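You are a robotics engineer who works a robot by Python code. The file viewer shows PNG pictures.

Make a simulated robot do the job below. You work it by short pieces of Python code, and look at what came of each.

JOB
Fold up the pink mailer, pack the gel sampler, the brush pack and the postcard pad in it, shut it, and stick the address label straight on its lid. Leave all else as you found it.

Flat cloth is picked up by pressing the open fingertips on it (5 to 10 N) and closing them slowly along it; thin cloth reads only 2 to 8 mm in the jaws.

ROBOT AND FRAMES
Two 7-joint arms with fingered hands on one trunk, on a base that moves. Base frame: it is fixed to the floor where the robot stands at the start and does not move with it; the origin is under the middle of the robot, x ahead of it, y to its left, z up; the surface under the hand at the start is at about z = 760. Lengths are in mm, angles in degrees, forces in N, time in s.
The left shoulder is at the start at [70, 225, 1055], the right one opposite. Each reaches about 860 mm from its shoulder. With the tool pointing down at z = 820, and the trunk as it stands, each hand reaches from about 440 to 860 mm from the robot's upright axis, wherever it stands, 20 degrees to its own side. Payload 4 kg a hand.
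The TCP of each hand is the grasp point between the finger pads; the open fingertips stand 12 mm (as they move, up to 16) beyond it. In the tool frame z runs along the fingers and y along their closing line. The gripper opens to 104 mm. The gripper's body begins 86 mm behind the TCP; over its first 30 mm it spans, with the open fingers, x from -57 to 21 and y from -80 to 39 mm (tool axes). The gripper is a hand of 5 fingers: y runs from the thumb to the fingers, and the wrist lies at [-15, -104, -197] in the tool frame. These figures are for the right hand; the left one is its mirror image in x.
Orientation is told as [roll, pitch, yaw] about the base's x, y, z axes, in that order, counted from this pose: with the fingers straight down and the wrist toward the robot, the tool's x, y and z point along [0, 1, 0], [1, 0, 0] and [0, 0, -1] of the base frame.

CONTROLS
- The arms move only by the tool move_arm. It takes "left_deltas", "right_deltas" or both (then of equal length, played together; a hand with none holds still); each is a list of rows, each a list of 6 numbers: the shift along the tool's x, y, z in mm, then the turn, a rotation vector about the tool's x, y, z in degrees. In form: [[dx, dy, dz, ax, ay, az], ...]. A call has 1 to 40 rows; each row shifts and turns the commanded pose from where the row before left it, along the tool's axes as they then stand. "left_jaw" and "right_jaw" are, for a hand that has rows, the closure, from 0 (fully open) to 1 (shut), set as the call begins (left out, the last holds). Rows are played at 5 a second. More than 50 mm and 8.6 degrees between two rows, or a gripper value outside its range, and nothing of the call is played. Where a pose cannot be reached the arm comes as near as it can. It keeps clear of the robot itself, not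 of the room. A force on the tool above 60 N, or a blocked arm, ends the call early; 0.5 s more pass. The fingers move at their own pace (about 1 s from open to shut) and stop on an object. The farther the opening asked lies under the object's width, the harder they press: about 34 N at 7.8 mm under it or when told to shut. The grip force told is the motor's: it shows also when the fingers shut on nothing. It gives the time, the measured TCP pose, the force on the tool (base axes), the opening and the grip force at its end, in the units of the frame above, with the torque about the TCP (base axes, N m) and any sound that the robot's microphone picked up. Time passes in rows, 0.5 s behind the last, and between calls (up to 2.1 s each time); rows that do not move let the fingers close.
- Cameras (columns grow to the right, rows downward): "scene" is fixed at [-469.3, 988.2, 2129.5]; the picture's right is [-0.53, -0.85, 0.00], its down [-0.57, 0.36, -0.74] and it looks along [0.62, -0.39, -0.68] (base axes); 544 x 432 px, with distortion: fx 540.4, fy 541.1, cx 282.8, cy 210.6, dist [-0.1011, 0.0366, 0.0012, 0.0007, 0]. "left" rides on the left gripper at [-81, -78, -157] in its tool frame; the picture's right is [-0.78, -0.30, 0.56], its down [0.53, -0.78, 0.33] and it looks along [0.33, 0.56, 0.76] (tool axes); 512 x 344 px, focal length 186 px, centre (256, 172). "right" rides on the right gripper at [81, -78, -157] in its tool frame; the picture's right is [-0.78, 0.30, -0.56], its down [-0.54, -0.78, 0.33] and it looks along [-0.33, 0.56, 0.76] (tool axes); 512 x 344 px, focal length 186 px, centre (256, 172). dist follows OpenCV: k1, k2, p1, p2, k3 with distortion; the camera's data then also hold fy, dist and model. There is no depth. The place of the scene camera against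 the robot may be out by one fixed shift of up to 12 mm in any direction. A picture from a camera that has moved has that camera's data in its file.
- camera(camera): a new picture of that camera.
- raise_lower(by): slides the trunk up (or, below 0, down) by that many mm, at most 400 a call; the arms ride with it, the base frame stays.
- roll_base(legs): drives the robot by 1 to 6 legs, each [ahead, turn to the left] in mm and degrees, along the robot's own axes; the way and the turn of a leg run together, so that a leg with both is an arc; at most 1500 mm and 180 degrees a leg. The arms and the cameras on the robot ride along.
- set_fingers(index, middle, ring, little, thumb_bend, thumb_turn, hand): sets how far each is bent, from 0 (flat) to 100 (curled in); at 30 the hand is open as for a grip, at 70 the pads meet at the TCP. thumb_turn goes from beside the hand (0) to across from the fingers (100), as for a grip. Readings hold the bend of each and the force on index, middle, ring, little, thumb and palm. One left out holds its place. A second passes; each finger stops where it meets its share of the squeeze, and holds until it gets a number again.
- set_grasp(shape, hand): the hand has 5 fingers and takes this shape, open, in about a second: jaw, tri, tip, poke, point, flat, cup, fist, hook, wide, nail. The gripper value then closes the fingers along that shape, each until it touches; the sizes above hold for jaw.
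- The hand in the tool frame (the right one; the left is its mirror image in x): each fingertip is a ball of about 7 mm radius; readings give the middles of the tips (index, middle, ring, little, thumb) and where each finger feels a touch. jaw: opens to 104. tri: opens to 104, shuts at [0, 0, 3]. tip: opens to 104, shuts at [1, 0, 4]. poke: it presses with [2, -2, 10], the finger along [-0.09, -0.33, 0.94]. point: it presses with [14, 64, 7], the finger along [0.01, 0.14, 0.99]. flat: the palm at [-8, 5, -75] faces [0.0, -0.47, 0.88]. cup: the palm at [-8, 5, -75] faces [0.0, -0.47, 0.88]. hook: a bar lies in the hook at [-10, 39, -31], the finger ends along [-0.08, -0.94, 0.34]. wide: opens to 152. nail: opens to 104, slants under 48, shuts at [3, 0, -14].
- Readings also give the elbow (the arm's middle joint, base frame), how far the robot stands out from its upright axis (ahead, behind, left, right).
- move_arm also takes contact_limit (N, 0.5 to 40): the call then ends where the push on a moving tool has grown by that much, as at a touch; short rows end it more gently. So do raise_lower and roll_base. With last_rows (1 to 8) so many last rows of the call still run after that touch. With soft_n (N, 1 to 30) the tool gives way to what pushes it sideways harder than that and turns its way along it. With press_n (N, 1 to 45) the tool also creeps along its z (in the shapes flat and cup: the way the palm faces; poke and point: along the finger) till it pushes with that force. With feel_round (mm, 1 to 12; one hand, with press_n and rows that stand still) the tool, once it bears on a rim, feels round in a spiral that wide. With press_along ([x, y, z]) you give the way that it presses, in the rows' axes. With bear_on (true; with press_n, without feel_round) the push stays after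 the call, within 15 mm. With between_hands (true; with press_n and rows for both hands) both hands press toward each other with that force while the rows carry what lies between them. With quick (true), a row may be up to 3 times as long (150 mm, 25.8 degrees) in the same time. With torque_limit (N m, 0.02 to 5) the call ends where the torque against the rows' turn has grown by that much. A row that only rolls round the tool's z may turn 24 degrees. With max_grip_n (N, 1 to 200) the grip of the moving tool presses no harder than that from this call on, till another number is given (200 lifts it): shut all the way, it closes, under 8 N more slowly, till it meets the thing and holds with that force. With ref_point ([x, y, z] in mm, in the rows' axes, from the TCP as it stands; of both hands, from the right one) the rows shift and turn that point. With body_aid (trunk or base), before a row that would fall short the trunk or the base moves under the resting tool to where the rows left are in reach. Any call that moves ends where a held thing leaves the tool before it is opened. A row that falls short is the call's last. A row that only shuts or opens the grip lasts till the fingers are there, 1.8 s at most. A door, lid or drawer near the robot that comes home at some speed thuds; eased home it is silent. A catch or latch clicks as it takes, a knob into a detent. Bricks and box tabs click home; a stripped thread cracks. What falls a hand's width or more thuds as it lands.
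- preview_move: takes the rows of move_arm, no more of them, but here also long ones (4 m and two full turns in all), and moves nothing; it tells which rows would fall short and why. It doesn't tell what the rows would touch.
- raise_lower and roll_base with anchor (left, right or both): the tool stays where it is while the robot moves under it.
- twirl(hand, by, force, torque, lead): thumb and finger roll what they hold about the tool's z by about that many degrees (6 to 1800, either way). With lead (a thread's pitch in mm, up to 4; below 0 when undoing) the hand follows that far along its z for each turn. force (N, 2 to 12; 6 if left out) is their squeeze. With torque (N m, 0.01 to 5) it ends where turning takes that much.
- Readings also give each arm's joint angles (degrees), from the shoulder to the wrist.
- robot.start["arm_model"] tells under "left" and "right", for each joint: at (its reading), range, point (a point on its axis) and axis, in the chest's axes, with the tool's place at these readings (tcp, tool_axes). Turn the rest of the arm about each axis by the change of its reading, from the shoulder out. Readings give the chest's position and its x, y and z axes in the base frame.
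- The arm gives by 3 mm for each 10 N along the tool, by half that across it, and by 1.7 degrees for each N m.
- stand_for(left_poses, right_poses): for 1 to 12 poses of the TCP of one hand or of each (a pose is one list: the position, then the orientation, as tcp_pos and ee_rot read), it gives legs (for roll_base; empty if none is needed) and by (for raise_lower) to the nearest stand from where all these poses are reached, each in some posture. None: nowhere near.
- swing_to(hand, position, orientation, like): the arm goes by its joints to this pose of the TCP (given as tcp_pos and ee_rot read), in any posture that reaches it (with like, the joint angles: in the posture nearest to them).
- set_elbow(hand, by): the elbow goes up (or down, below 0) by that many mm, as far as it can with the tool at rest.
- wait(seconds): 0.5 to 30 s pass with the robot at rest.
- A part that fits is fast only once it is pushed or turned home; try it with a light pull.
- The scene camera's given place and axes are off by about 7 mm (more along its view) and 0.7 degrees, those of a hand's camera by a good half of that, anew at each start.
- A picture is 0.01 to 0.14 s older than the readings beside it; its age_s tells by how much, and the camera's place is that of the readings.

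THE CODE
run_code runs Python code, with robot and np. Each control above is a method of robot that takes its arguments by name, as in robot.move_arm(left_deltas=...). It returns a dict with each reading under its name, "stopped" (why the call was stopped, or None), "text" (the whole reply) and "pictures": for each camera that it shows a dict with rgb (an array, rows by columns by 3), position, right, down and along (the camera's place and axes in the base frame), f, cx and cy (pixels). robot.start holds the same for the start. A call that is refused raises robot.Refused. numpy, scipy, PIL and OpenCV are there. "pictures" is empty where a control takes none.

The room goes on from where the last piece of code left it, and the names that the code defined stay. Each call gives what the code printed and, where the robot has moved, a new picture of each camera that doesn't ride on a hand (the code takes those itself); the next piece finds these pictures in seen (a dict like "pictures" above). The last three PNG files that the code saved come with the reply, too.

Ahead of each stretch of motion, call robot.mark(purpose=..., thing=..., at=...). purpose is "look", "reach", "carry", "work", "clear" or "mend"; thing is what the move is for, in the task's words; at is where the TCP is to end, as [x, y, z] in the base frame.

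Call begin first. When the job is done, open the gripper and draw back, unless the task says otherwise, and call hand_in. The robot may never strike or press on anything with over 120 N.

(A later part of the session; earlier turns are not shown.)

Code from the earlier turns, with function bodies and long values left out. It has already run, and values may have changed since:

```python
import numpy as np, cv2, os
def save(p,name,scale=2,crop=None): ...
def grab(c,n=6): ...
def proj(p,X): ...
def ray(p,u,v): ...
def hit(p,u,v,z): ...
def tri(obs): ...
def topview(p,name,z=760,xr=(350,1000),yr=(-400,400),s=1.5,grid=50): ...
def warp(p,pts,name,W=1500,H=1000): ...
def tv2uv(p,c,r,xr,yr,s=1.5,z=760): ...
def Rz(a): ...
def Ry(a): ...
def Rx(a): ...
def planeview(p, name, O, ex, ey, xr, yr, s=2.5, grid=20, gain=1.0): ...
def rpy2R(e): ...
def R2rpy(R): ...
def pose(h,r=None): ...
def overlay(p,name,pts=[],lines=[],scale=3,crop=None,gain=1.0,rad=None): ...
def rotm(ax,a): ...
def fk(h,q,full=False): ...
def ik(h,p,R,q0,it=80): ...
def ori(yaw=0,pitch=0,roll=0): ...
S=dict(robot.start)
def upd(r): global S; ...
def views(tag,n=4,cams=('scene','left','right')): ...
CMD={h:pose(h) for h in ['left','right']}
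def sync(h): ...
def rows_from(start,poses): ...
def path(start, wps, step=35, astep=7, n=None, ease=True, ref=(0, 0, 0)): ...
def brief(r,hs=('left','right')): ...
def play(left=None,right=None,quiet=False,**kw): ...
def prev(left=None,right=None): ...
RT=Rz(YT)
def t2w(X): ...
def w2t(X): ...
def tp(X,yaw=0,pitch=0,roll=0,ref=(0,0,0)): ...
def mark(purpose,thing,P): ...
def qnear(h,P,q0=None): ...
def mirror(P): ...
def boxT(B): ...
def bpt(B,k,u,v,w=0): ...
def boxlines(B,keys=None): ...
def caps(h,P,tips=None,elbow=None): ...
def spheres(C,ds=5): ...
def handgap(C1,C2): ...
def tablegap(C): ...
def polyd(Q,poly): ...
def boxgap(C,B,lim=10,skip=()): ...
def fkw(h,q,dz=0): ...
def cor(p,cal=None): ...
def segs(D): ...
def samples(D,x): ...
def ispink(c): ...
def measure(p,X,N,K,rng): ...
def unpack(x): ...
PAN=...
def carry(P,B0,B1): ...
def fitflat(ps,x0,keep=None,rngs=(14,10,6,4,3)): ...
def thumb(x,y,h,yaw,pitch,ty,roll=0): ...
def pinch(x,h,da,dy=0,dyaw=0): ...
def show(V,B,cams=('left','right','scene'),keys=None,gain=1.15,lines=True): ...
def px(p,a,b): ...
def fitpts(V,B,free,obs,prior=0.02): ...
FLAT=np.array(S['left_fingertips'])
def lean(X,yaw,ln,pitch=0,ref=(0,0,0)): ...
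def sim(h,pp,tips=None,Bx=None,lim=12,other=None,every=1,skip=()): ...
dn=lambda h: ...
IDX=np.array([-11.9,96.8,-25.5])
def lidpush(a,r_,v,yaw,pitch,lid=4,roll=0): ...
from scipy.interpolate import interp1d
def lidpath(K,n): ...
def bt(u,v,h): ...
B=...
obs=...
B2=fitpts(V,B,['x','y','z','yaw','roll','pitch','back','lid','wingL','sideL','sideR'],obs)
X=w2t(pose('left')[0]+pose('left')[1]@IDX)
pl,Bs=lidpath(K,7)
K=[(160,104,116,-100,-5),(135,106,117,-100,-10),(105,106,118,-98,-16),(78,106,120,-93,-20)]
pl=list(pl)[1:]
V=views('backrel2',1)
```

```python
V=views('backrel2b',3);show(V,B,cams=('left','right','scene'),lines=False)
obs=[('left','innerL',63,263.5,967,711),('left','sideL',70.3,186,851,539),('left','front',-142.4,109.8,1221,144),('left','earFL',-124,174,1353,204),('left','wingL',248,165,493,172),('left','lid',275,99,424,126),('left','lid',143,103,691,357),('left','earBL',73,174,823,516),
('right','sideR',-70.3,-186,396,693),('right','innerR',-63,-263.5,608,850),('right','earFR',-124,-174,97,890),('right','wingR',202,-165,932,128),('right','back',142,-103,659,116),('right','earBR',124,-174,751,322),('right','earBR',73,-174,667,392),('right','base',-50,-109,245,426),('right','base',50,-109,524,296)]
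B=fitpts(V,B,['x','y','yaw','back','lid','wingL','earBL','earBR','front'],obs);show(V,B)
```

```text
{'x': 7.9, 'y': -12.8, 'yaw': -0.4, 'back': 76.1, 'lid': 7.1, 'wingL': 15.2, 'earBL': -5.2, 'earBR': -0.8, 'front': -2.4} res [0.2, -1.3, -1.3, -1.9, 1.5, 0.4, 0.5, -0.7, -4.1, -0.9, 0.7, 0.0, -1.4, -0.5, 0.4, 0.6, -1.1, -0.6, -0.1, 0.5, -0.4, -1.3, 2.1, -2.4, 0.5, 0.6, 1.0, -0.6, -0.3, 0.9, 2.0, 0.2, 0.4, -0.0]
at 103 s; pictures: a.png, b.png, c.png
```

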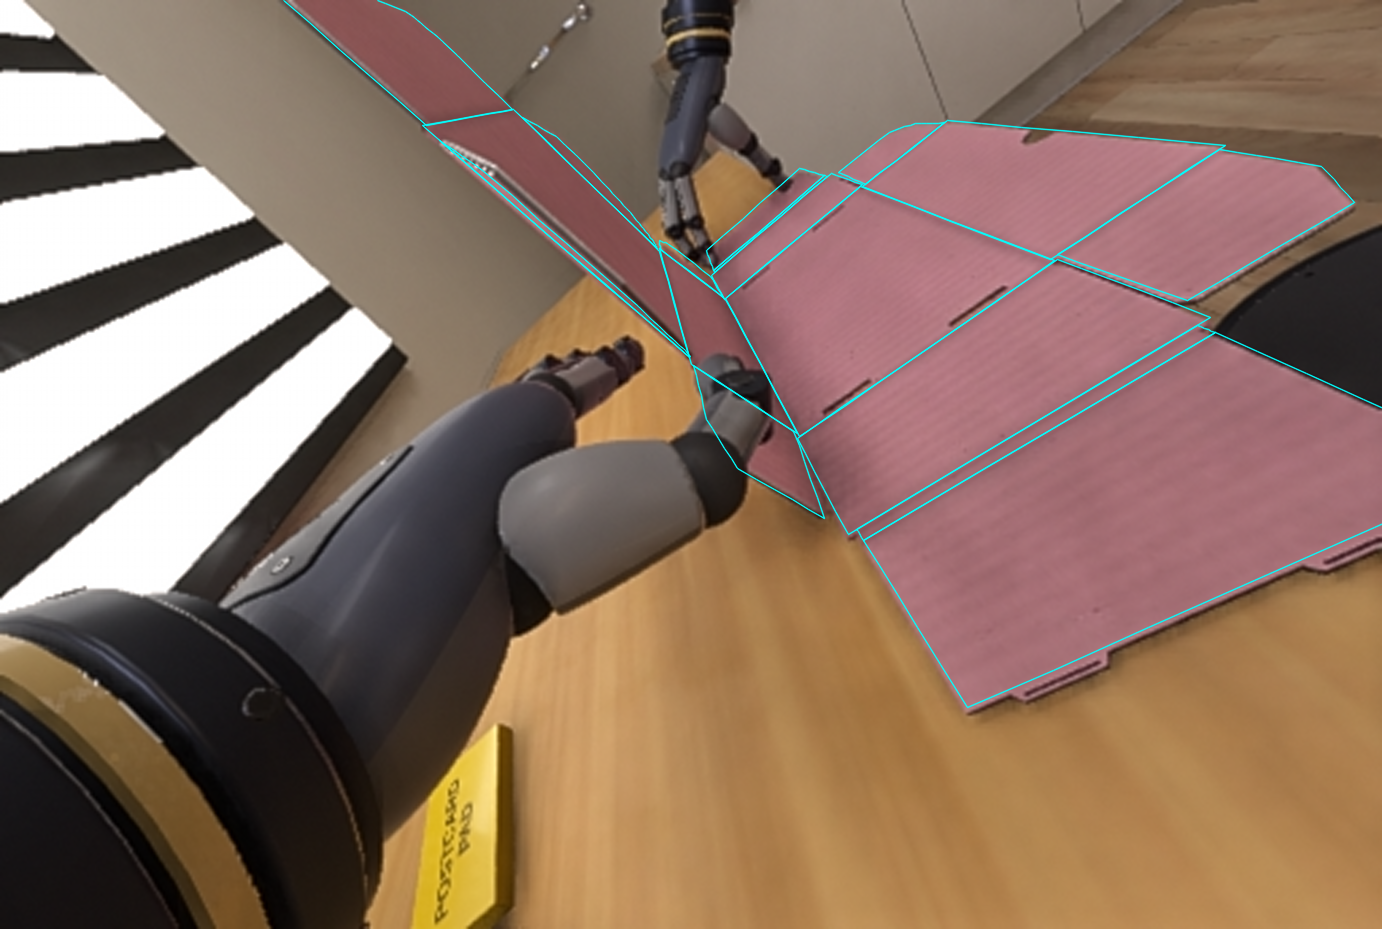

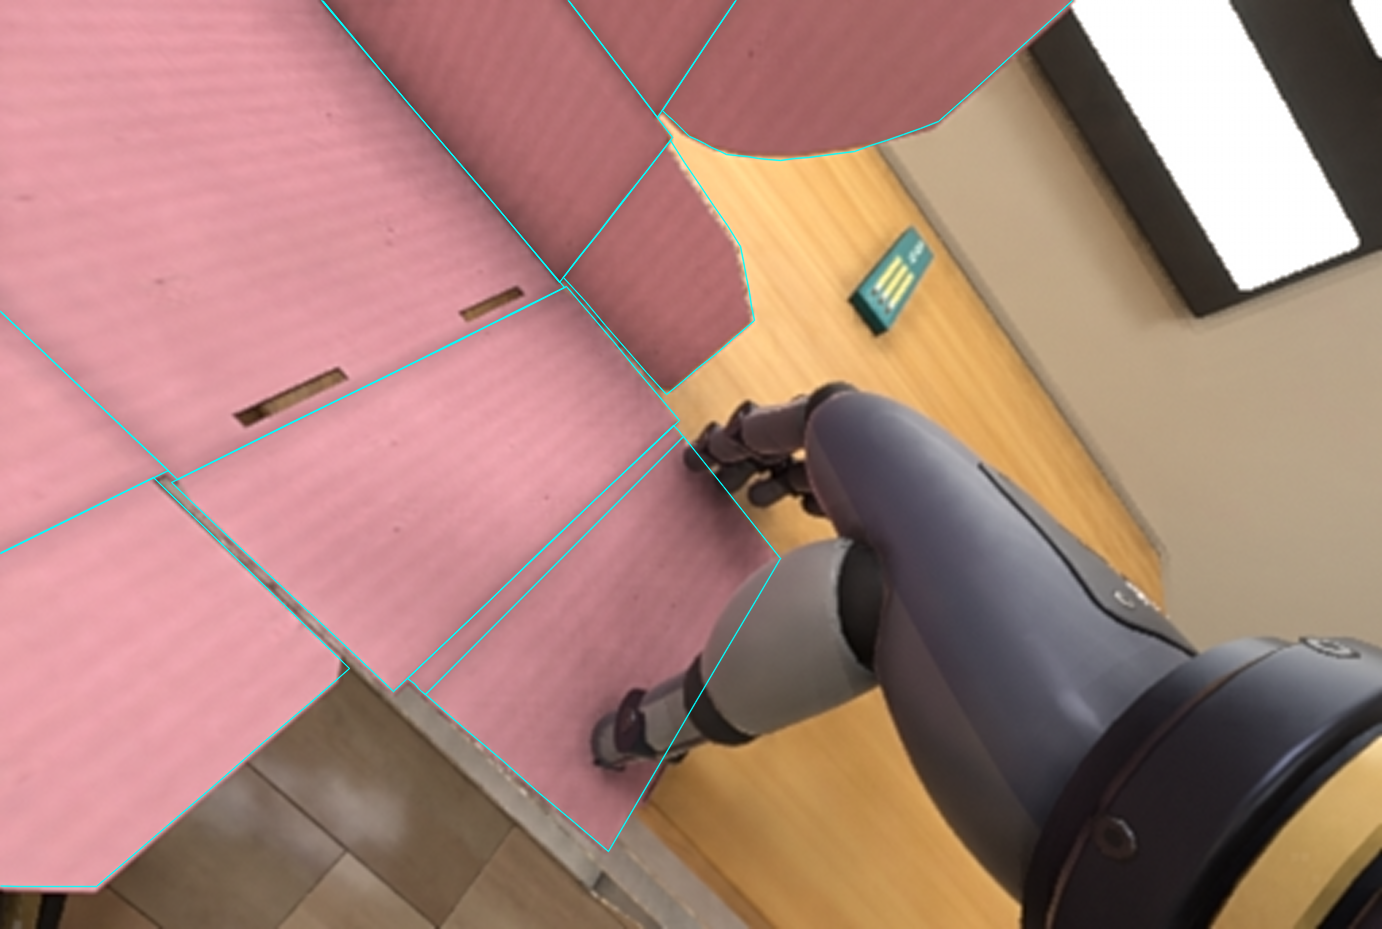

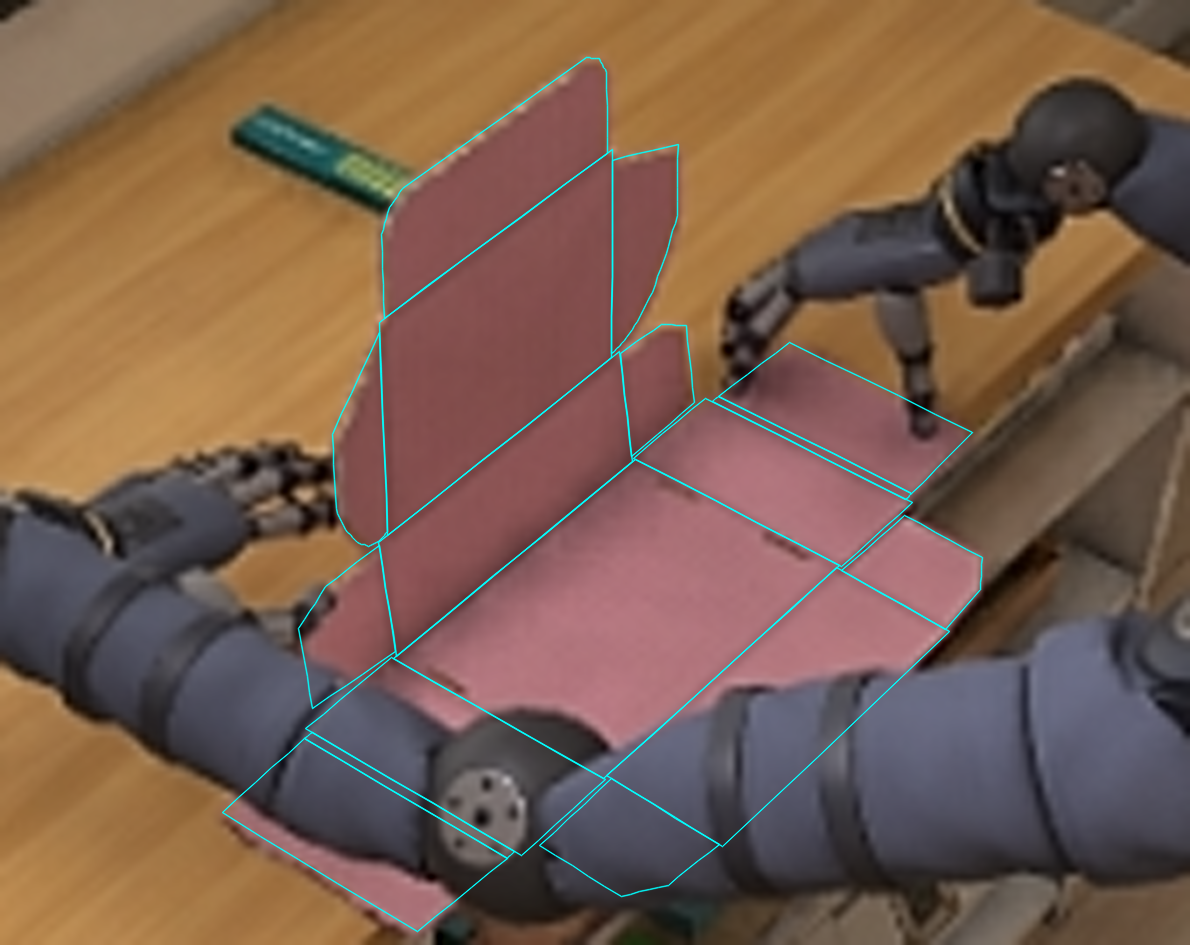

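```python
FLAT=np.array(S['left_fingertips']);print(FLAT.tolist());IDX=FLAT[0]
def pgap(X,r,B,k):
    R,t=boxT(B)[k];Y=(X-t)@R;d=np.hypot(polyd(Y[:,:2],PAN[k][2]),Y[:,2]+1)-r-1;i=d.argmin();return d[i],i,Y[i]
def pushsim(h,pp,B,key,panel=None,tips=None,rest=0,lim=6,other=None,amax=200,skip=(),every=1,verbose=True):
    # follows the angle 'key' as the hand pushes the panel ahead of it
    panel=panel or key;a=B.get(key,0);out=[];q=S[h+'_joint angles'];prevP=CMD[h]
    for i,P in enumerate(pp):
        C_=np.array(S['chest axes']).T;c=np.array(S['chest position']);q,e1,e2,el=ik(h,C_.T@(P[0]-c),C_.T@P[1],q,it=16)
        for Pi in path(prevP,[P],n=4,ease=False):
            X,r,n=spheres(caps(h,Pi,tips),4)
            while a>rest and pgap(X,r,dict(B,**{key:a-1}),panel)[0]>0: a-=1
            while a<amax and pgap(X,r,dict(B,**{key:a}),panel)[0]<0: a+=1
        prevP=P;Bk=dict(B,**{key:a});out.append(Bk);C=caps(h,P,tips,c+C_@el);d,j,Y=pgap(X,r,Bk,panel)
        if verbose and (i%every==0 or i==len(pp)-1): print(i,key,round(a),n[j],np.round(Y[:2]).astype(int),'d%.0f'%d,'|',np.round(q).astype(int),'e%.0f'%(e1+e2),'tab %g %s'%tablegap(C),boxgap(C,Bk,lim,skip=(panel,)+tuple(skip)),('hands %g %s %s'%handgap(C,other)) if other else '')
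    return out
print(np.round((w2t(pose('left')[0]+pose('left')[1]@IDX)-[B['x'],B['y'],0])@Rz(B['yaw'])))
def fl(u,v,h,yaw,pitch,roll=0,ref=None): return tp(bt(u,v,h),yaw+B['yaw'],pitch,roll,ref=IDX if ref is None else ref)
W=[fl(108,142,72,-90,-18),fl(98,148,42,-88,-16),fl(68,150,37,-82,-15),fl(40,136,37,-72,-15),fl(22,110,37,-66,-15),fl(20,88,37,-64,-15)]
pl=path(CMD['left'],W,step=16,astep=5,ref=IDX);prev(left=pl)
_=pushsim('left',pl,B,'earBL',tips=FLAT,rest=-5,other=caps('right',pose('right')))
```

```text
[[-11.3, 94.0, -21.5], [11.8, 105.5, -19.8], [32.6, 97.7, -24.4], [54.2, 73.1, -33.3], [-49.2, 31.9, -41.2]]
[101. 120. 102.]
preview 17 rows: every row is in reach
left fingertips at the last pose, as now bent (base frame): [[660.0, 15.0, 798.0], [685.0, 23.0, 799.0], [695.0, 43.0, 802.0], [692.0, 76.0, 804.0], [588.0, 37.0, 801.0]]
0 earBL -5 f0 [168 125] d22 | [ 57  21 -32  37  94 -91 -93] e0 tab 86.7 thumb  hands 310.2 f1 f0p
1 earBL -5 f0 [161 134] d17 | [ 58  22 -33  34  95 -91 -95] e0 tab 79.2 thumb  hands 318.6 f1 f0p
2 earBL -5 f0 [151 142] d12 | [ 58  22 -34  33  95 -90 -96] e0 tab 69 thumb  hands 325.7 f1 f0p
3 earBL -5 f0 [141 153] d9 | [ 57  22 -35  33  95 -88 -96] e0 tab 56.8 f0  hands 328 f1 f0p
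4 earBL -5 f0 [130 171] d6 | [ 55  23 -35  35  95 -86 -96] e0 tab 41.2 f0  hands 329.8 f1 f0p
5 earBL -4 f0 [122 176] d1 | [ 52  26 -35  41  95 -85 -93] e0 tab 33.9 f0  hands 331.3 f1 f0p
6 earBL 5 f0 [116 172] d0 | [ 47  29 -35  50  96 -82 -88] e0 tab 31.4 f0  hands 331.8 f1 f0p
7 earBL 20 f0 [104 149] d1 | [ 43  32 -34  59  96 -79 -83] e0 tab 30 f0  hands 331.4 f1 f0p
8 earBL 32 f0 [102 151] d0 | [ 39  35 -33  66  96 -75 -78] e0 tab 29.8 f0  hands 330.4 f1 f0p
9 earBL 45 f0 [ 99 151] d0 | [ 35  38 -32  73  96 -71 -73] e0 tab 29.8 f0  hands 327.7 f1 f0p
10 earBL 58 f0 [ 97 153] d1 | [ 31  40 -32  80  94 -67 -68] e0 tab 29.8 f0  hands 323.4 f1 f0p
11 earBL 69 f0 [ 96 154] d0 | [ 28  41 -31  85  92 -63 -63] e0 tab 29.8 f0  hands 318 f1 f0p
12 earBL 82 f0 [ 94 157] d1 | [ 25  42 -31  90  90 -60 -59] e0 tab 29.8 f0  hands 310.5 f1 f0p
13 earBL 101 f1 [100 135] d0 | [ 23  43 -31  94  87 -57 -54] e0 tab 29.8 f0  hands 301.3 f1 f0p
14 earBL 119 f1 [ 99 140] d0 | [ 22  43 -32  97  84 -55 -49] e0 tab 29.8 f0  hands 290.6 f1 f0p
15 earBL 133 f1 [ 99 144] d0 | [ 21  42 -33  99  81 -54 -46] e0 tab 29.8 f0  hands 280.4 f1 f0p
16 earBL 140 f1 [ 99 147] d0 | [ 21  42 -33  99  80 -53 -45] e0 tab 29.8 f0  hands 274.9 f1 f0p
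at 103 s; pictures: scene
```

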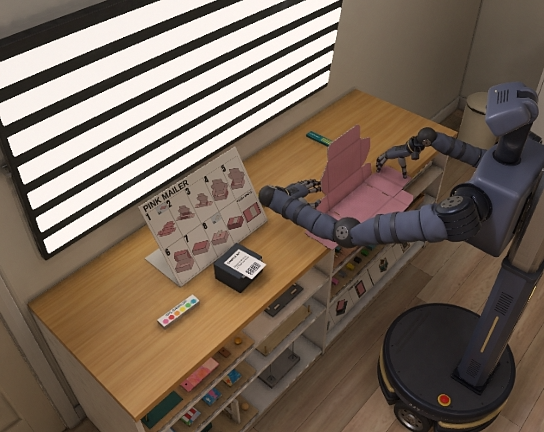

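```python
pl=path(CMD['left'],W,step=20,astep=6,ref=IDX)
mark('work','pink mailer ear',pl[-1])
r=play(left=pl+[pl[-1]]);print(r['left_fingertips'])
B.update(earBL=138);V=views('earBL',1);show(V,B)
```

```text
t 106.5 stopped None
  left tcp [609.8  85.3 754.7] T [  3.5 157.3  -5.6] err [1.6 0.5 2.5] 0.2 F [-0.3  0.4  0.1] w 60.4 ff [0.0, 0.8, 0.1, 0.0, 0.0, 0.0] q [19, 39, -28, 99, 78, -58, -46]
  right tcp [ 741.1 -287.1  772.4] T [  18.8 -237.3   12.1] err [ 2.2  0.8 -3.9] 0.8 F [ 1.2 -0.5 30.8] w 92.8 ff [1.3, 12.6, 0.0, 0.0, 19.1, 0.0] q [14, 39, -19, 112, 36, -71, 12]
   left_touch [None, [16.0, 112.7, -17.4], None, None, None]
   right_still pressing with 30
   right_touch [[6.1, 53.4, 9.9], [-10.4, 52.9, 9.9], None, None, [3.4, -61.2, 8.2]]
   left joints allow a turn about the tool's z of [160.0, -130.0]
[[-11.3, 94.0, -21.5], [12.7, 104.0, -18.3], [32.6, 97.7, -24.4], [54.2, 73.1, -33.3], [-48.8, 31.8, -39.6]]
at 107 s; pictures: scene, a.png, b.png, c.png
```

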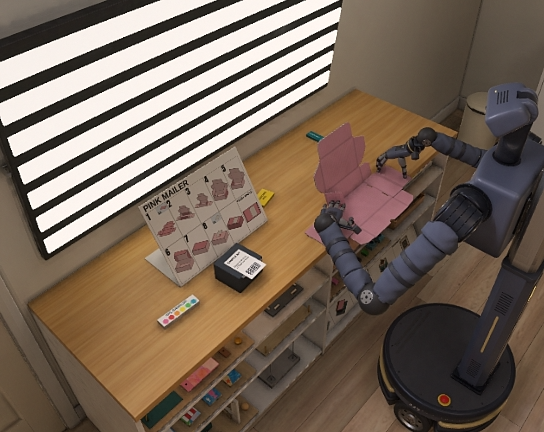

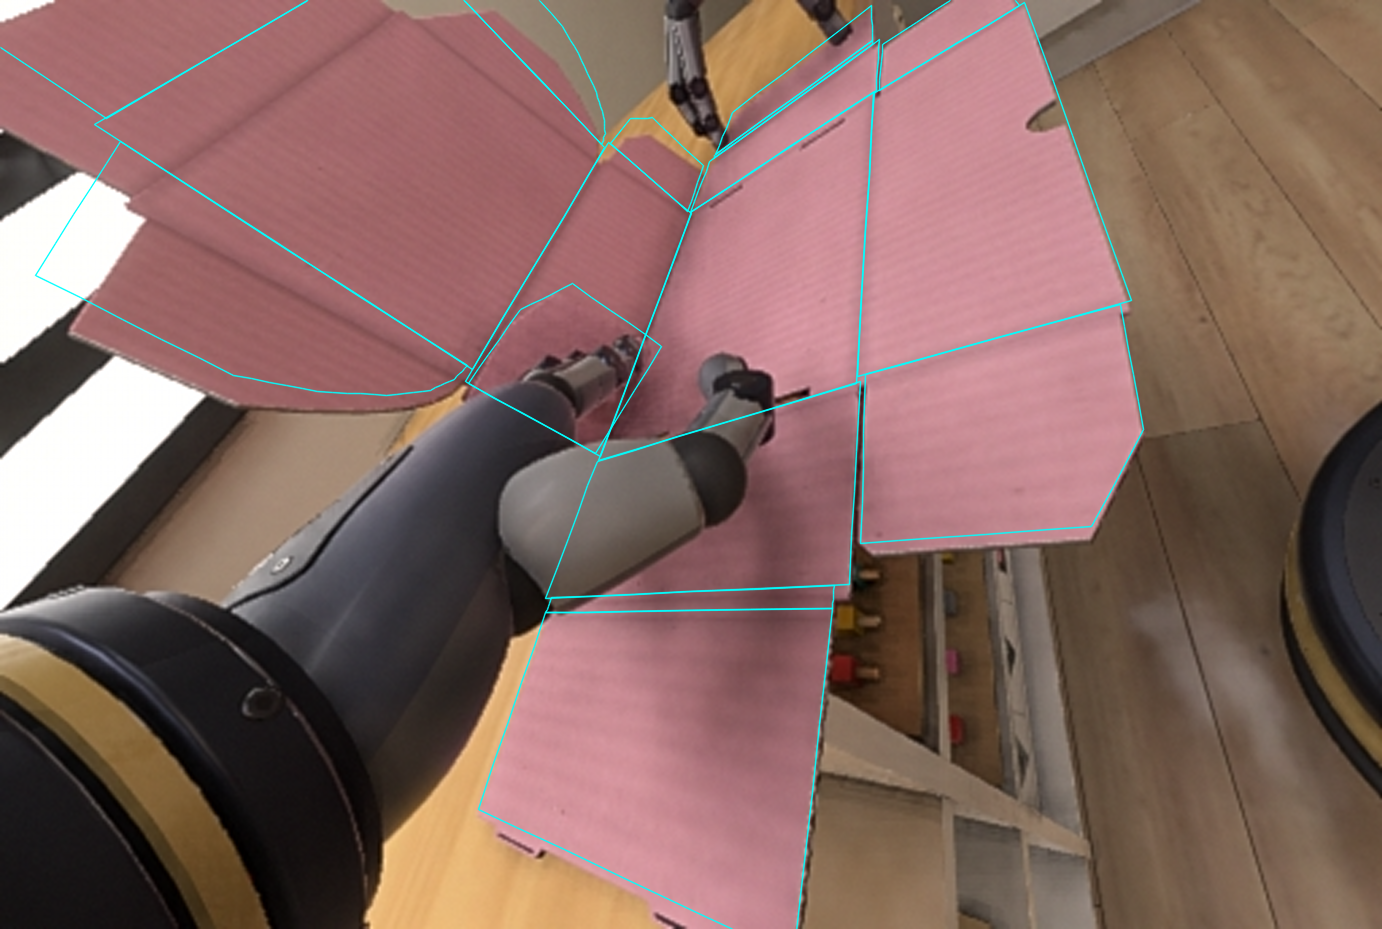

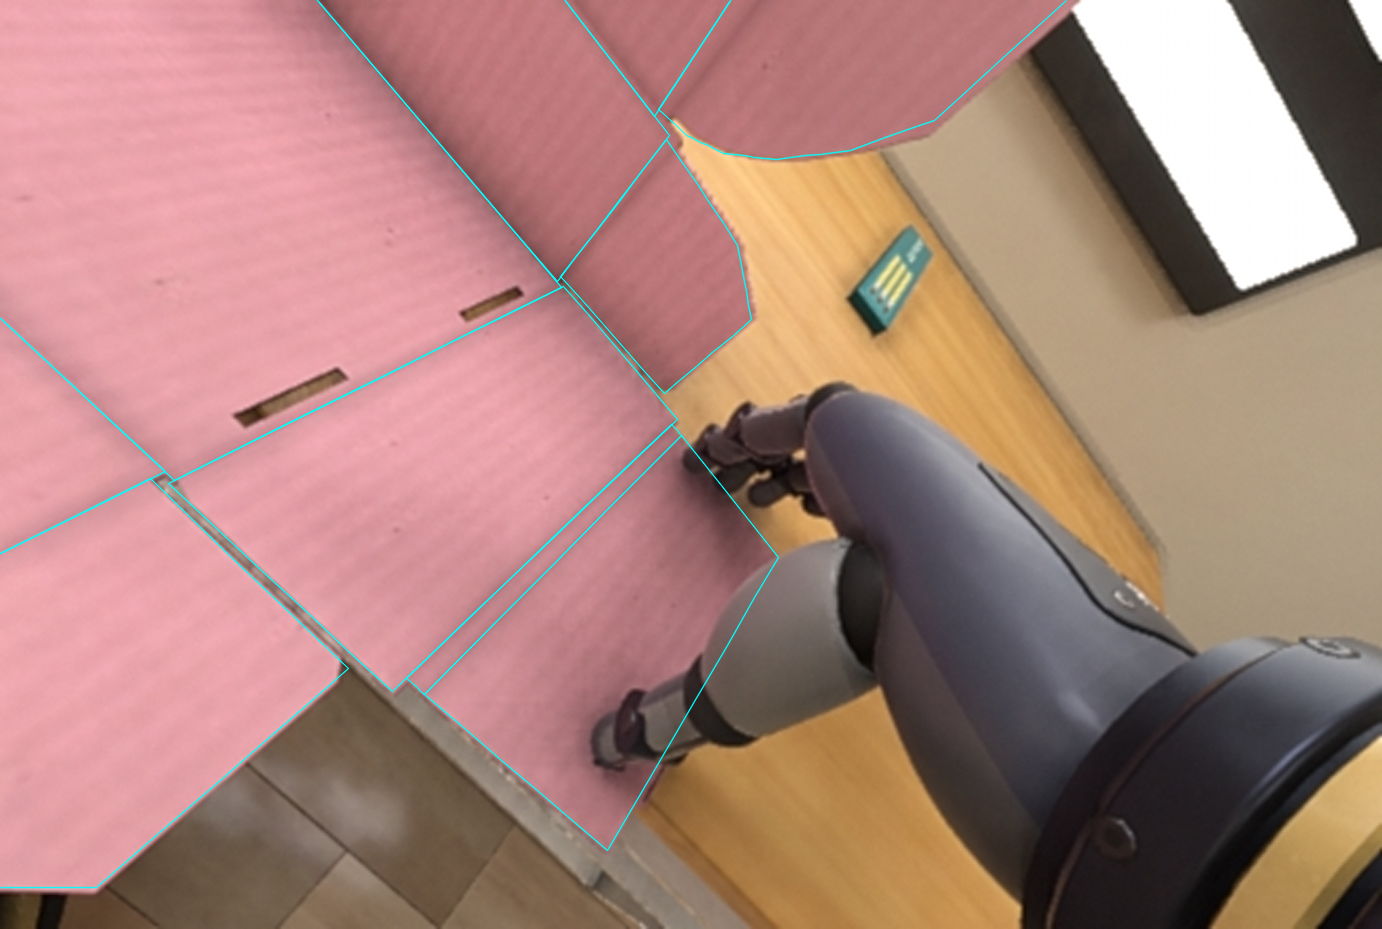

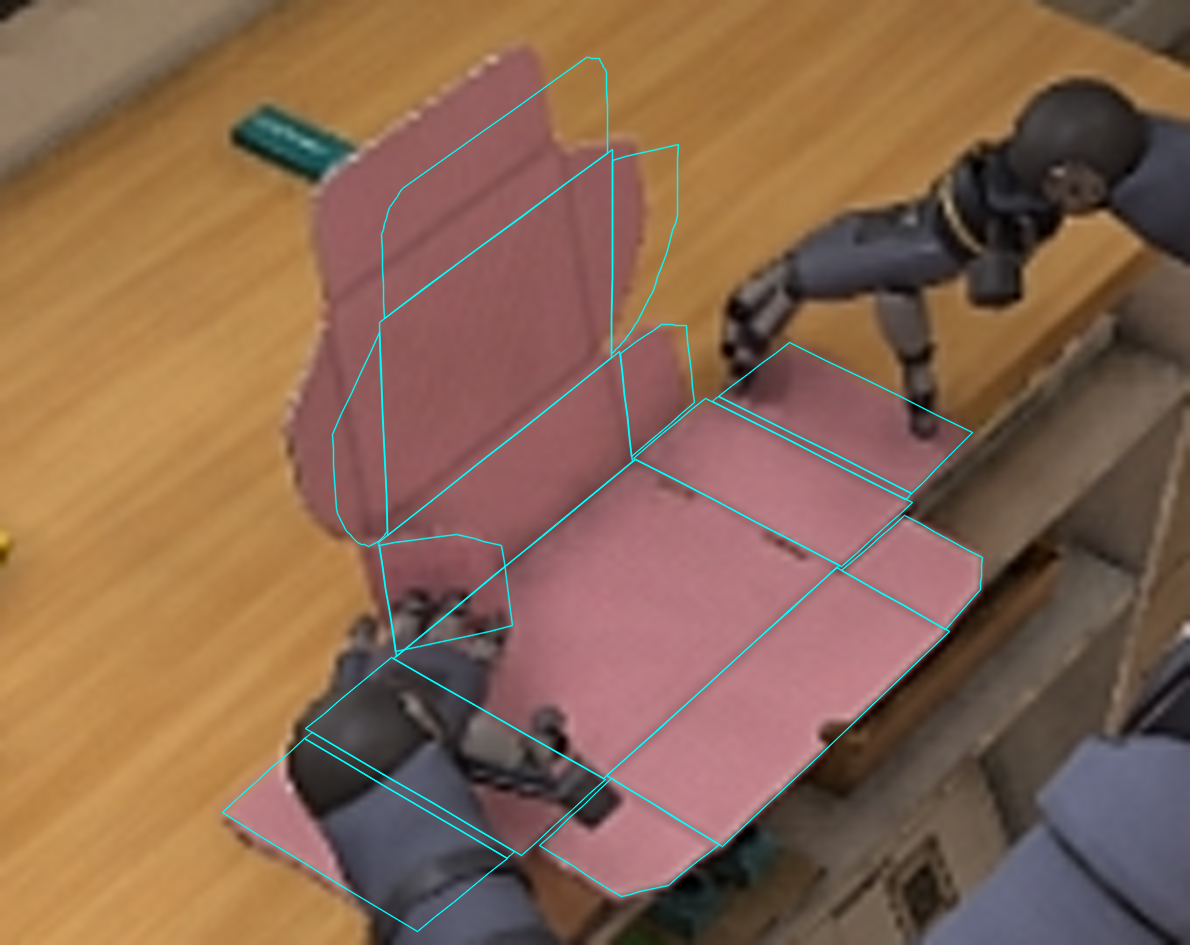

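```python
B.update(earBL=75,y=-12,front=-2);MID=np.array([11.8,105.5,-19.8]);FLAT=np.array(S['left_fingertips'])
Rh=tp(bt(22,-40,16),90+B['yaw'],0)
pr=[CMD['right']]*2+path(CMD['right'],[(CMD['right'][0]+RT@[0,6,26],CMD['right'][1]),tp(bt(12,-140,52),52),tp(bt(21,-48,30),86),Rh],step=40,astep=8)
W=[fl(0,140,45,-62,-15),fl(-90,150,48,-50,-20),fl(-175,105,22,-40,-30,ref=MID),fl(-168,82,-13,-38,-34,ref=MID),fl(-127,62,-13,-38,-34,ref=MID)]
pl=path(CMD['left'],W,step=40,astep=8,ref=MID)
prev(left=pl,right=pr);sim('right',pr,None,B,8,every=2);sim('left',pl,FLAT,B,12)
def fw(a,rr,v,yaw,pitch,off=8.5):
    X=w2t(bpt(dict(B,front=a),'front',-69-rr,v,-off-2));return tp(X,yaw,pitch,ref=MID)
K=np.array([(0,58,62,-38,-34),(25,56,62,-38,-33),(55,56,62,-36,-27),(90,56,62,-34,-17),(115,56,62,-32,-8),(140,54,62,-30,2)],float)
f=interp1d(np.arange(len(K)),K,axis=0);pf=[fw(*f(s)) for s in np.linspace(0,len(K)-1,14)]
c0=CMD['left'];CMD['left']=pl[-1];_=pushsim('left',pf,B,'front',tips=FLAT,rest=-2,other=caps('right',Rh),lim=8);CMD['left']=c0
prev(left=pl+pf)
print(boxgap(caps('right',Rh),dict(B,front=142),15))
```

```text
preview 15 rows: every row is in reach
left fingertips at the last pose, as now bent (base frame): [[508.0, -69.0, 743.0], [527.0, -52.0, 747.0], [526.0, -29.0, 748.0], [509.0, 0.0, 742.0], [437.0, -82.0, 725.0]]
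right fingertips at the last pose, as now bent (base frame): [[676.0, -60.0, 751.0], [692.0, -55.0, 751.0], [707.0, -49.0, 755.0], [722.0, -46.0, 772.0], [712.0, -161.0, 752.0]]
0 [  17 -238   16] [ 15  40 -20 112  37 -72  13] e0 tab 4.6 f1 spineR/f0:7.9 innerR/f1:2.6 innerR/thumb:3.1 innerR/f0:3.5 innerR/f2:7 
2 [  17 -235   32] [ 18  42 -21 113  39 -74  15] e0 tab 21 f1  
4 [  17 -215   47] [ 23  44 -26 113  46 -72   9] e0 tab 36 f1  
6 [  18 -181   51] [ 29  43 -32 110  55 -71  -2] e0 tab 39.8 f1 earBR/f3:2.1 earBR/f2:5.4 
8 [  19 -146   52] [ 36  41 -38 105  63 -70 -14] e0 tab 40.5 f1 back/f3:1.7 earBR/f3:0.4 wingR/f3:3.5 
10 [  23 -108   47] [ 42  37 -44  99  70 -71 -26] e0 tab 36 f1 back/f3:2 lid/f3:5.2 
12 [ 27 -71  36] [ 47  31 -50  90  77 -72 -40] e0 tab 24.3 f1 back/f3:4.4 
14 [ 30 -52  16] [ 49  27 -55  84  81 -72 -49] e0 tab 4.6 f1 base/f1:2.6 base/thumb:3.1 base/f0:3.5 base/f2:6 back/f3:4.3 
0 [ -1 173  -6] [ 18  41 -27 100  79 -57 -46] e0 tab 31.7 f1 earBL/f1:-7.2 earBL/f2:-3.6 earBL/f0:0.5 earBL/f1p:8 earBL/f0p:11.9 
1 [-11 201  -2] [ 15  45 -24 101  83 -57 -48] e0 tab 35.8 f1 earBL/f0:-0 earBL/f1:3.1 
2 [-37 210   0] [  8  48 -20 107  83 -52 -45] e0 tab 38.4 f1 earBL/f1:10.6 
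3 [-73 211  -2] [ -3  52 -16 115  80 -44 -41] e0 tab 40.1 f0  
4 [-110  210   -3] [-15  55 -12 122  76 -36 -36] e0 tab 41.6 f1  
5 [-141  205   -7] [-26  56  -8 127  70 -28 -33] e0 tab 50.2 f3  
6 [-177  190  -16] [-37  53  -7 131  63 -21 -32] e0 tab 70.1 f2  
7 [-210  170  -27] [-44  47  -9 132  56 -15 -34] e0 tab 95.7 f2  
8 [-232  147  -41] [-47  42 -13 131  51 -10 -36] e0 tab 114.6 f2  
9 [-235  127  -64] [-44  39 -20 126  50  -3 -39] e0 tab 116.9 f2  
10 [-225  108  -88] [-38  37 -27 119  49   3 -40] e0 tab 108.5 f2  
11 [-202   96  -88] [-35  33 -26 118  49  -2 -40] e0 tab 85.7 f2 front/f2:3.9 front/f1:5.4 earFL/f3:11.1 earFL/f2:11.2 
12 [-186   89  -88] [-32  30 -25 117  48  -5 -40] e0 tab 69.1 f2 front/f2:4.4 front/f1:5.4 front/f0:9.8 front/f2p:10.2 front/f3:11.6 earFL/f3:6.9 earFL/f2:8.6 
0 front -1 f2 [-122   84] d1 | [-33  30 -25 118  44  -6 -36] e0 tab 69.3 f2 earFL/f3:3.9 earFL/f2:6.5 hands 138.5 f1 f0
1 front 9 f2 [-121   84] d0 | [-34  29 -23 120  43  -9 -35] e0 tab 69.5 f2 earFL/f3:6.2 hands 137.6 f1 f0
2 front 20 f2 [-120   84] d1 | [-35  28 -21 123  41 -12 -34] e0 tab 68.8 f2  hands 135.7 f1 f0
3 front 31 f2 [-120   84] d0 | [-36  25 -19 125  38 -17 -33] e0 tab 68.1 f2  hands 133.1 f1 f0
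4 front 44 f2 [-121   84] d0 | [-37  21 -16 129  34 -24 -30] e0 tab 67.6 f2  hands 129 f1 f0
5 front 56 f2 [-122   84] d0 | [-36  18 -15 133  30 -31 -27] e0 tab 66.5 f2  hands 122.6 f1 f0p
6 front 70 f2 [-123   84] d1 | [-34  16 -14 136  24 -41 -23] e0 tab 64.8 f2  hands 113.2 f1 f0p
7 front 83 f2 [-125   84] d0 | [-30  14 -15 139  20 -51 -18] e0 tab 62.5 f2  hands 102.7 f1 f0p
8 front 95 f2 [-127   84] d0 | [-24  13 -16 140  16 -60 -13] e0 tab 58.3 f1  hands 92.3 f1 f0p
9 front 104 f2 [-128   84] d1 | [-19  13 -18 140  14 -68  -9] e0 tab 54.7 f1  hands 84.4 f1 f0p
10 front 113 f2 [-129   84] d1 | [-14  14 -20 140  13 -75  -5] e0 tab 50.9 f1  hands 76.8 f1 f0p
11 front 121 f2 [-130   84] d0 | [ -8  14 -22 139  12 -82  -1] e0 tab 46.5 f1  hands 70 f1 f0p
12 front 130 f1 [-122   64] d1 | [ -3  14 -24 137  13 -89   3] e0 tab 41.8 f1  hands 64.3 f1 f0p
13 front 140 f1 [-121   64] d1 | [  2  15 -27 135  14 -94   7] e0 tab 36.1 f1  hands 60.1 f1 f0
preview 27 rows: every row is in reach
left fingertips at the last pose, as now bent (base frame): [[599.0, -45.0, 808.0], [614.0, -25.0, 804.0], [613.0, -3.0, 811.0], [593.0, 23.0, 821.0], [531.0, -68.0, 829.0]]
base/f1:2.6 base/thumb:3.1 base/f0:3.5 base/f2:6 back/f3:4.3 back/f3p:10.9 back/palm:14.1 lid/palm:9.4 lid/f3p:12.5 sideR/thumb:13.3
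at 107 s; pictures: scene
```

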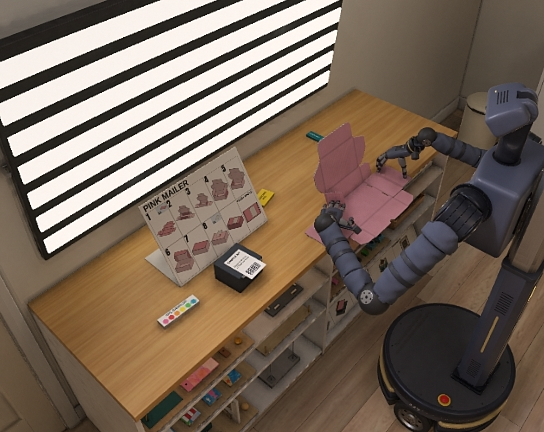

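```python
Rh=tp(bt(19,-40,19),90+B['yaw'],0)
pr=[CMD['right']]+path(CMD['right'],[(CMD['right'][0]+RT@[-5,6,30],CMD['right'][1]),tp(bt(-6,-140,55),52),tp(bt(13,-50,34),86),Rh],step=40,astep=8)
W=[fl(0,140,45,-62,-15),fl(-90,150,48,-52,-20),fl(-175,105,22,-44,-30,ref=MID),fl(-168,80,-14,-42,-34,ref=MID),fl(-128,56,-14,-42,-34,ref=MID)]
pl=path(CMD['left'],W,step=40,astep=8,ref=MID)
mark('reach','pink mailer front wall',pl[-1])
r=play(left=pl,right=pr)
if not r['stopped']:
    r=play(right=[Rh]*4,press_n=30,bear_on=True)
V=views('prefront',1);show(V,B)
```

```text
t 110.6 stopped None
  left tcp [452.2 -35.3 672.8] T [-182.7   88.7  -87.5] err [1.3 1.  1.9] 0.1 F [ 0.7 -0.1 -0.3] w 60.9 ff [0.0, 0.0, 0.4, 0.0, 0.0, 0.0] q [-30, 33, -26, 116, 73, -7, -62]
  right tcp [ 693.8 -108.7  773. ] T [ 26.3 -52.9  12.7] err [-0.3 -0.7 -6.3] 1.5 F [-3.2 -6.5 26. ] w 93.9 ff [6.4, 8.2, 0.1, 0.0, 10.8, 0.0] q [40, 22, -41, 85, 71, -80, -52]
   right_touch [[9.1, 56.1, 10.2], [-8.7, 70.3, 9.9], None, None, [4.9, -64.5, 8.5]]
   left joints allow a turn about the tool's z of [100.0, -40.0]
   right joints allow a turn about the tool's z of [140.0, -130.0]
t 111.9 stopped None
  left tcp [451.8 -34.8 672.9] T [-183.    89.3  -87.4] err [1.1 1.6 2. ] 0.1 F [-0.5 -0.6 -1.1] w 60.3 ff [0.0, 0.0, 0.5, 0.0, 0.1, 0.0] q [-30, 33, -26, 116, 73, -7, -62]
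  right tcp [ 693.2 -106.1  771.9] T [ 26.5 -50.2  11.6] err [-0.1  1.9 -7.4] 1.3 F [-2.9 -1.2 29. ] w 92.1 ff [0.1, 14.0, 0.1, 0.0, 14.5, 0.0] q [40, 22, -41, 85, 71, -80, -52]
   left_mean force [0.11, 0.06, -0.59]
   left_touch [None, None, [32.8, 81.0, -53.7], None, None]
   right_mean force [-2.03, -6.02, 29.03]
   right_still pressing with 30
   right_touch [None, [-6.5, 60.4, 10.2], None, None, [1.7, -63.0, 8.4]]
   right joints allow a turn about the tool's z of [140.0, -130.0]
at 112 s; pictures: scene, a.png, b.png, c.png
```

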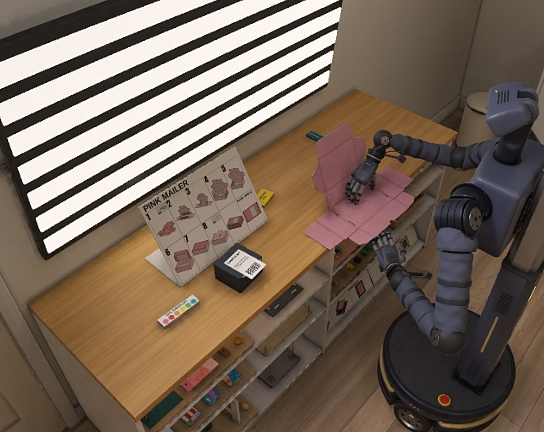

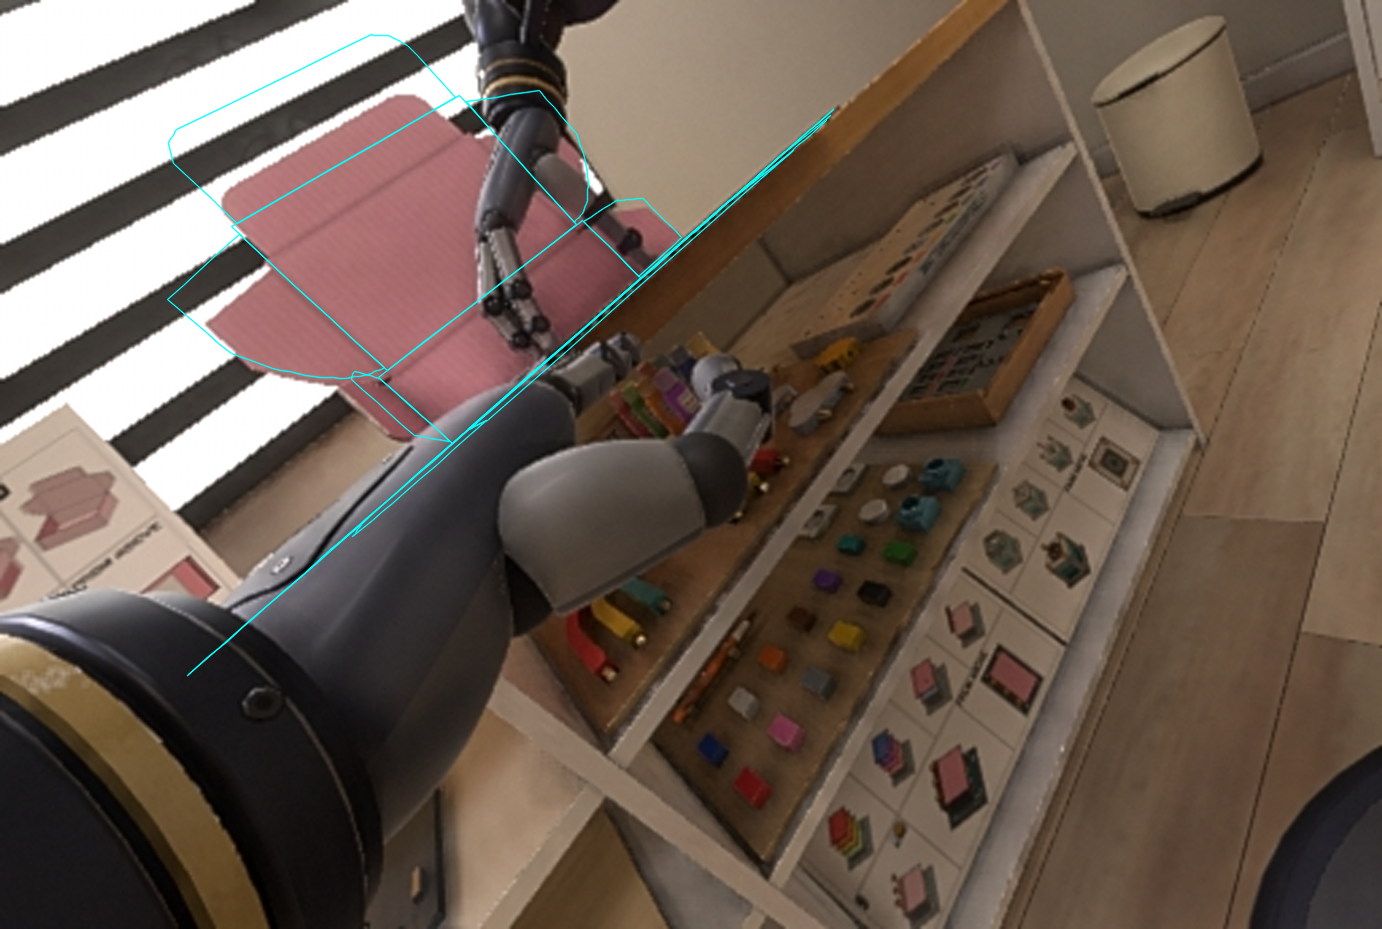

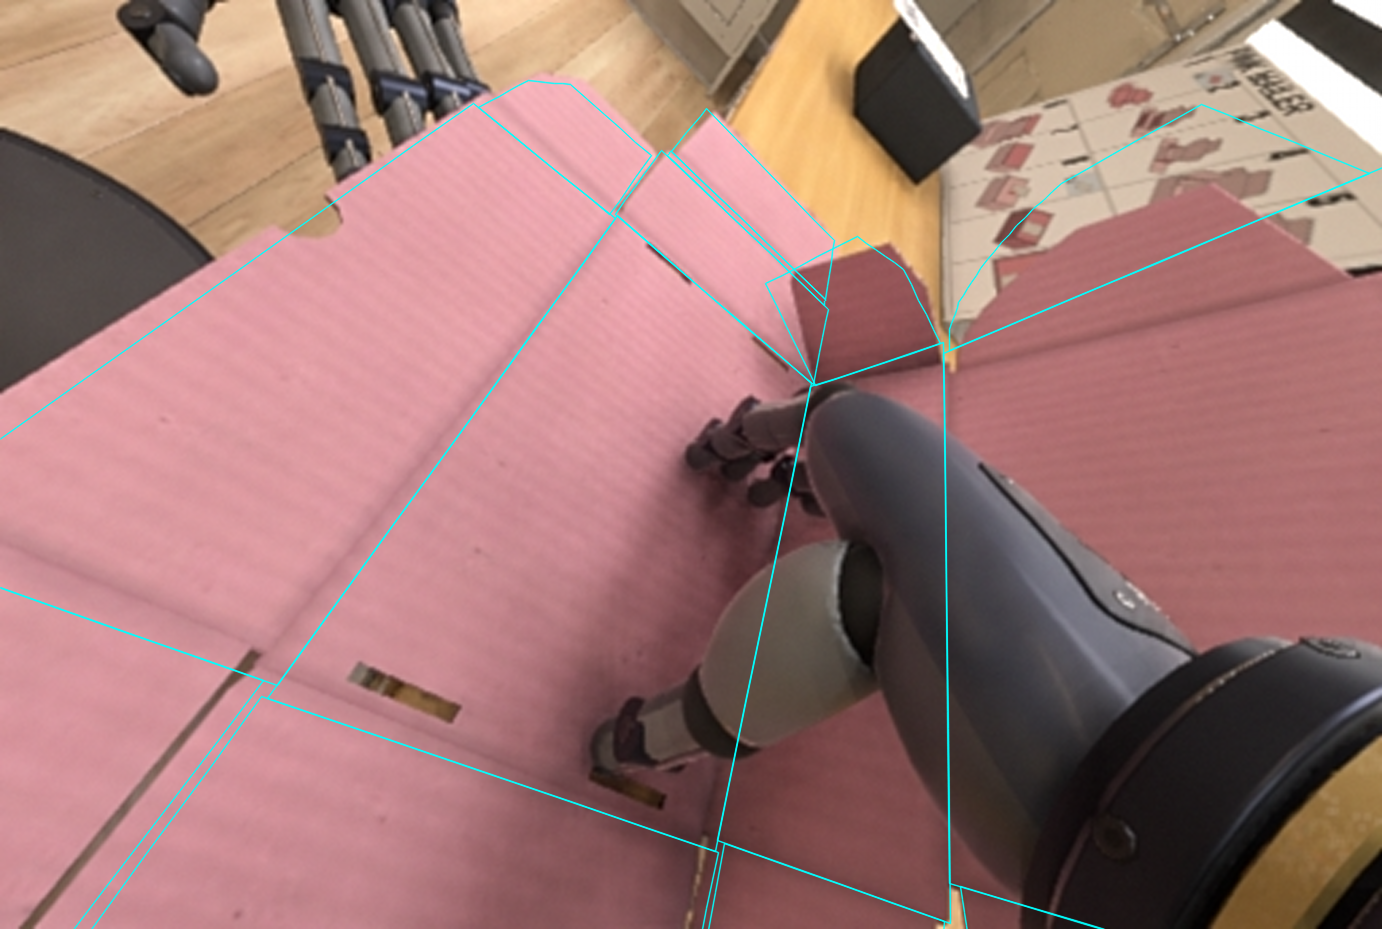

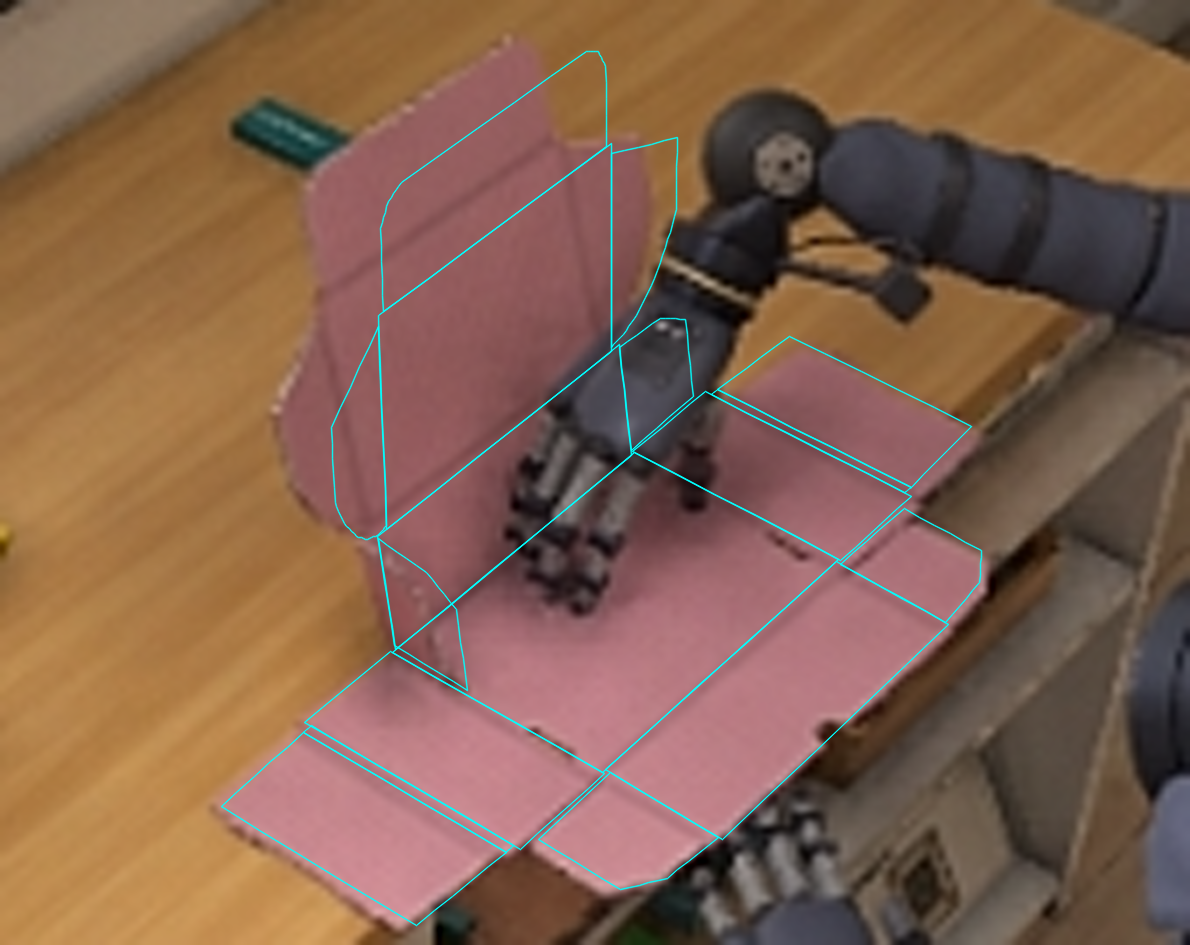

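```python
obs=[('right','base',-50,-109,347,678),('right','base',-22,-109,455,722),('right','base',50,-109,664,807),('right','sideR',-70.3,-112.7,259,657),('right','innerL',-63,263.5,714,113),('right','front',-142.4,11,326,196),('right','front',-142.4,-11,274,225),('right','earBL',73,174,791,273),('right','earBL',124,174,890,243),('right','wingL',248,165,1213,185),('right','back',142,105,953,370),('right','back',142,-105,953,888),
('left','wingL',248,165,205,324),('left','lid',274,100,266,262),('left','earBR',124,-174,648,203),('scene','wingL',248,165,275,407),('scene','wingR',248,-165,635,135),('scene','innerL',63,263.5,215,806),('scene','innerR',-63,-263.5,978,436)]
B=fitpts(V,B,['x','y','yaw','back','lid','wingL','earBL','front'],obs);show(V,B,cams=('right',))
```

```text
{'x': 5.6, 'y': -7.5, 'yaw': -2.1, 'back': 64.9, 'lid': 6.5, 'wingL': 15.4, 'earBL': 74.0, 'front': -0.2} res [2.4, -0.1, 0.2, -0.7, -0.6, -0.5, -0.7, 0.4, 0.3, -0.7, -0.2, -0.7, -0.3, 0.7, -0.3, -0.0, 1.2, 0.1, 1.6, 0.4, -0.4, -0.6, -0.2, 1.6, -2.5, -0.3, -0.5, -0.3, -1.9, 0.2, -0.7, -0.1, -0.2, -0.3, -0.8, -0.3, 0.4, 0.3]
at 112 s; pictures: a.png
```

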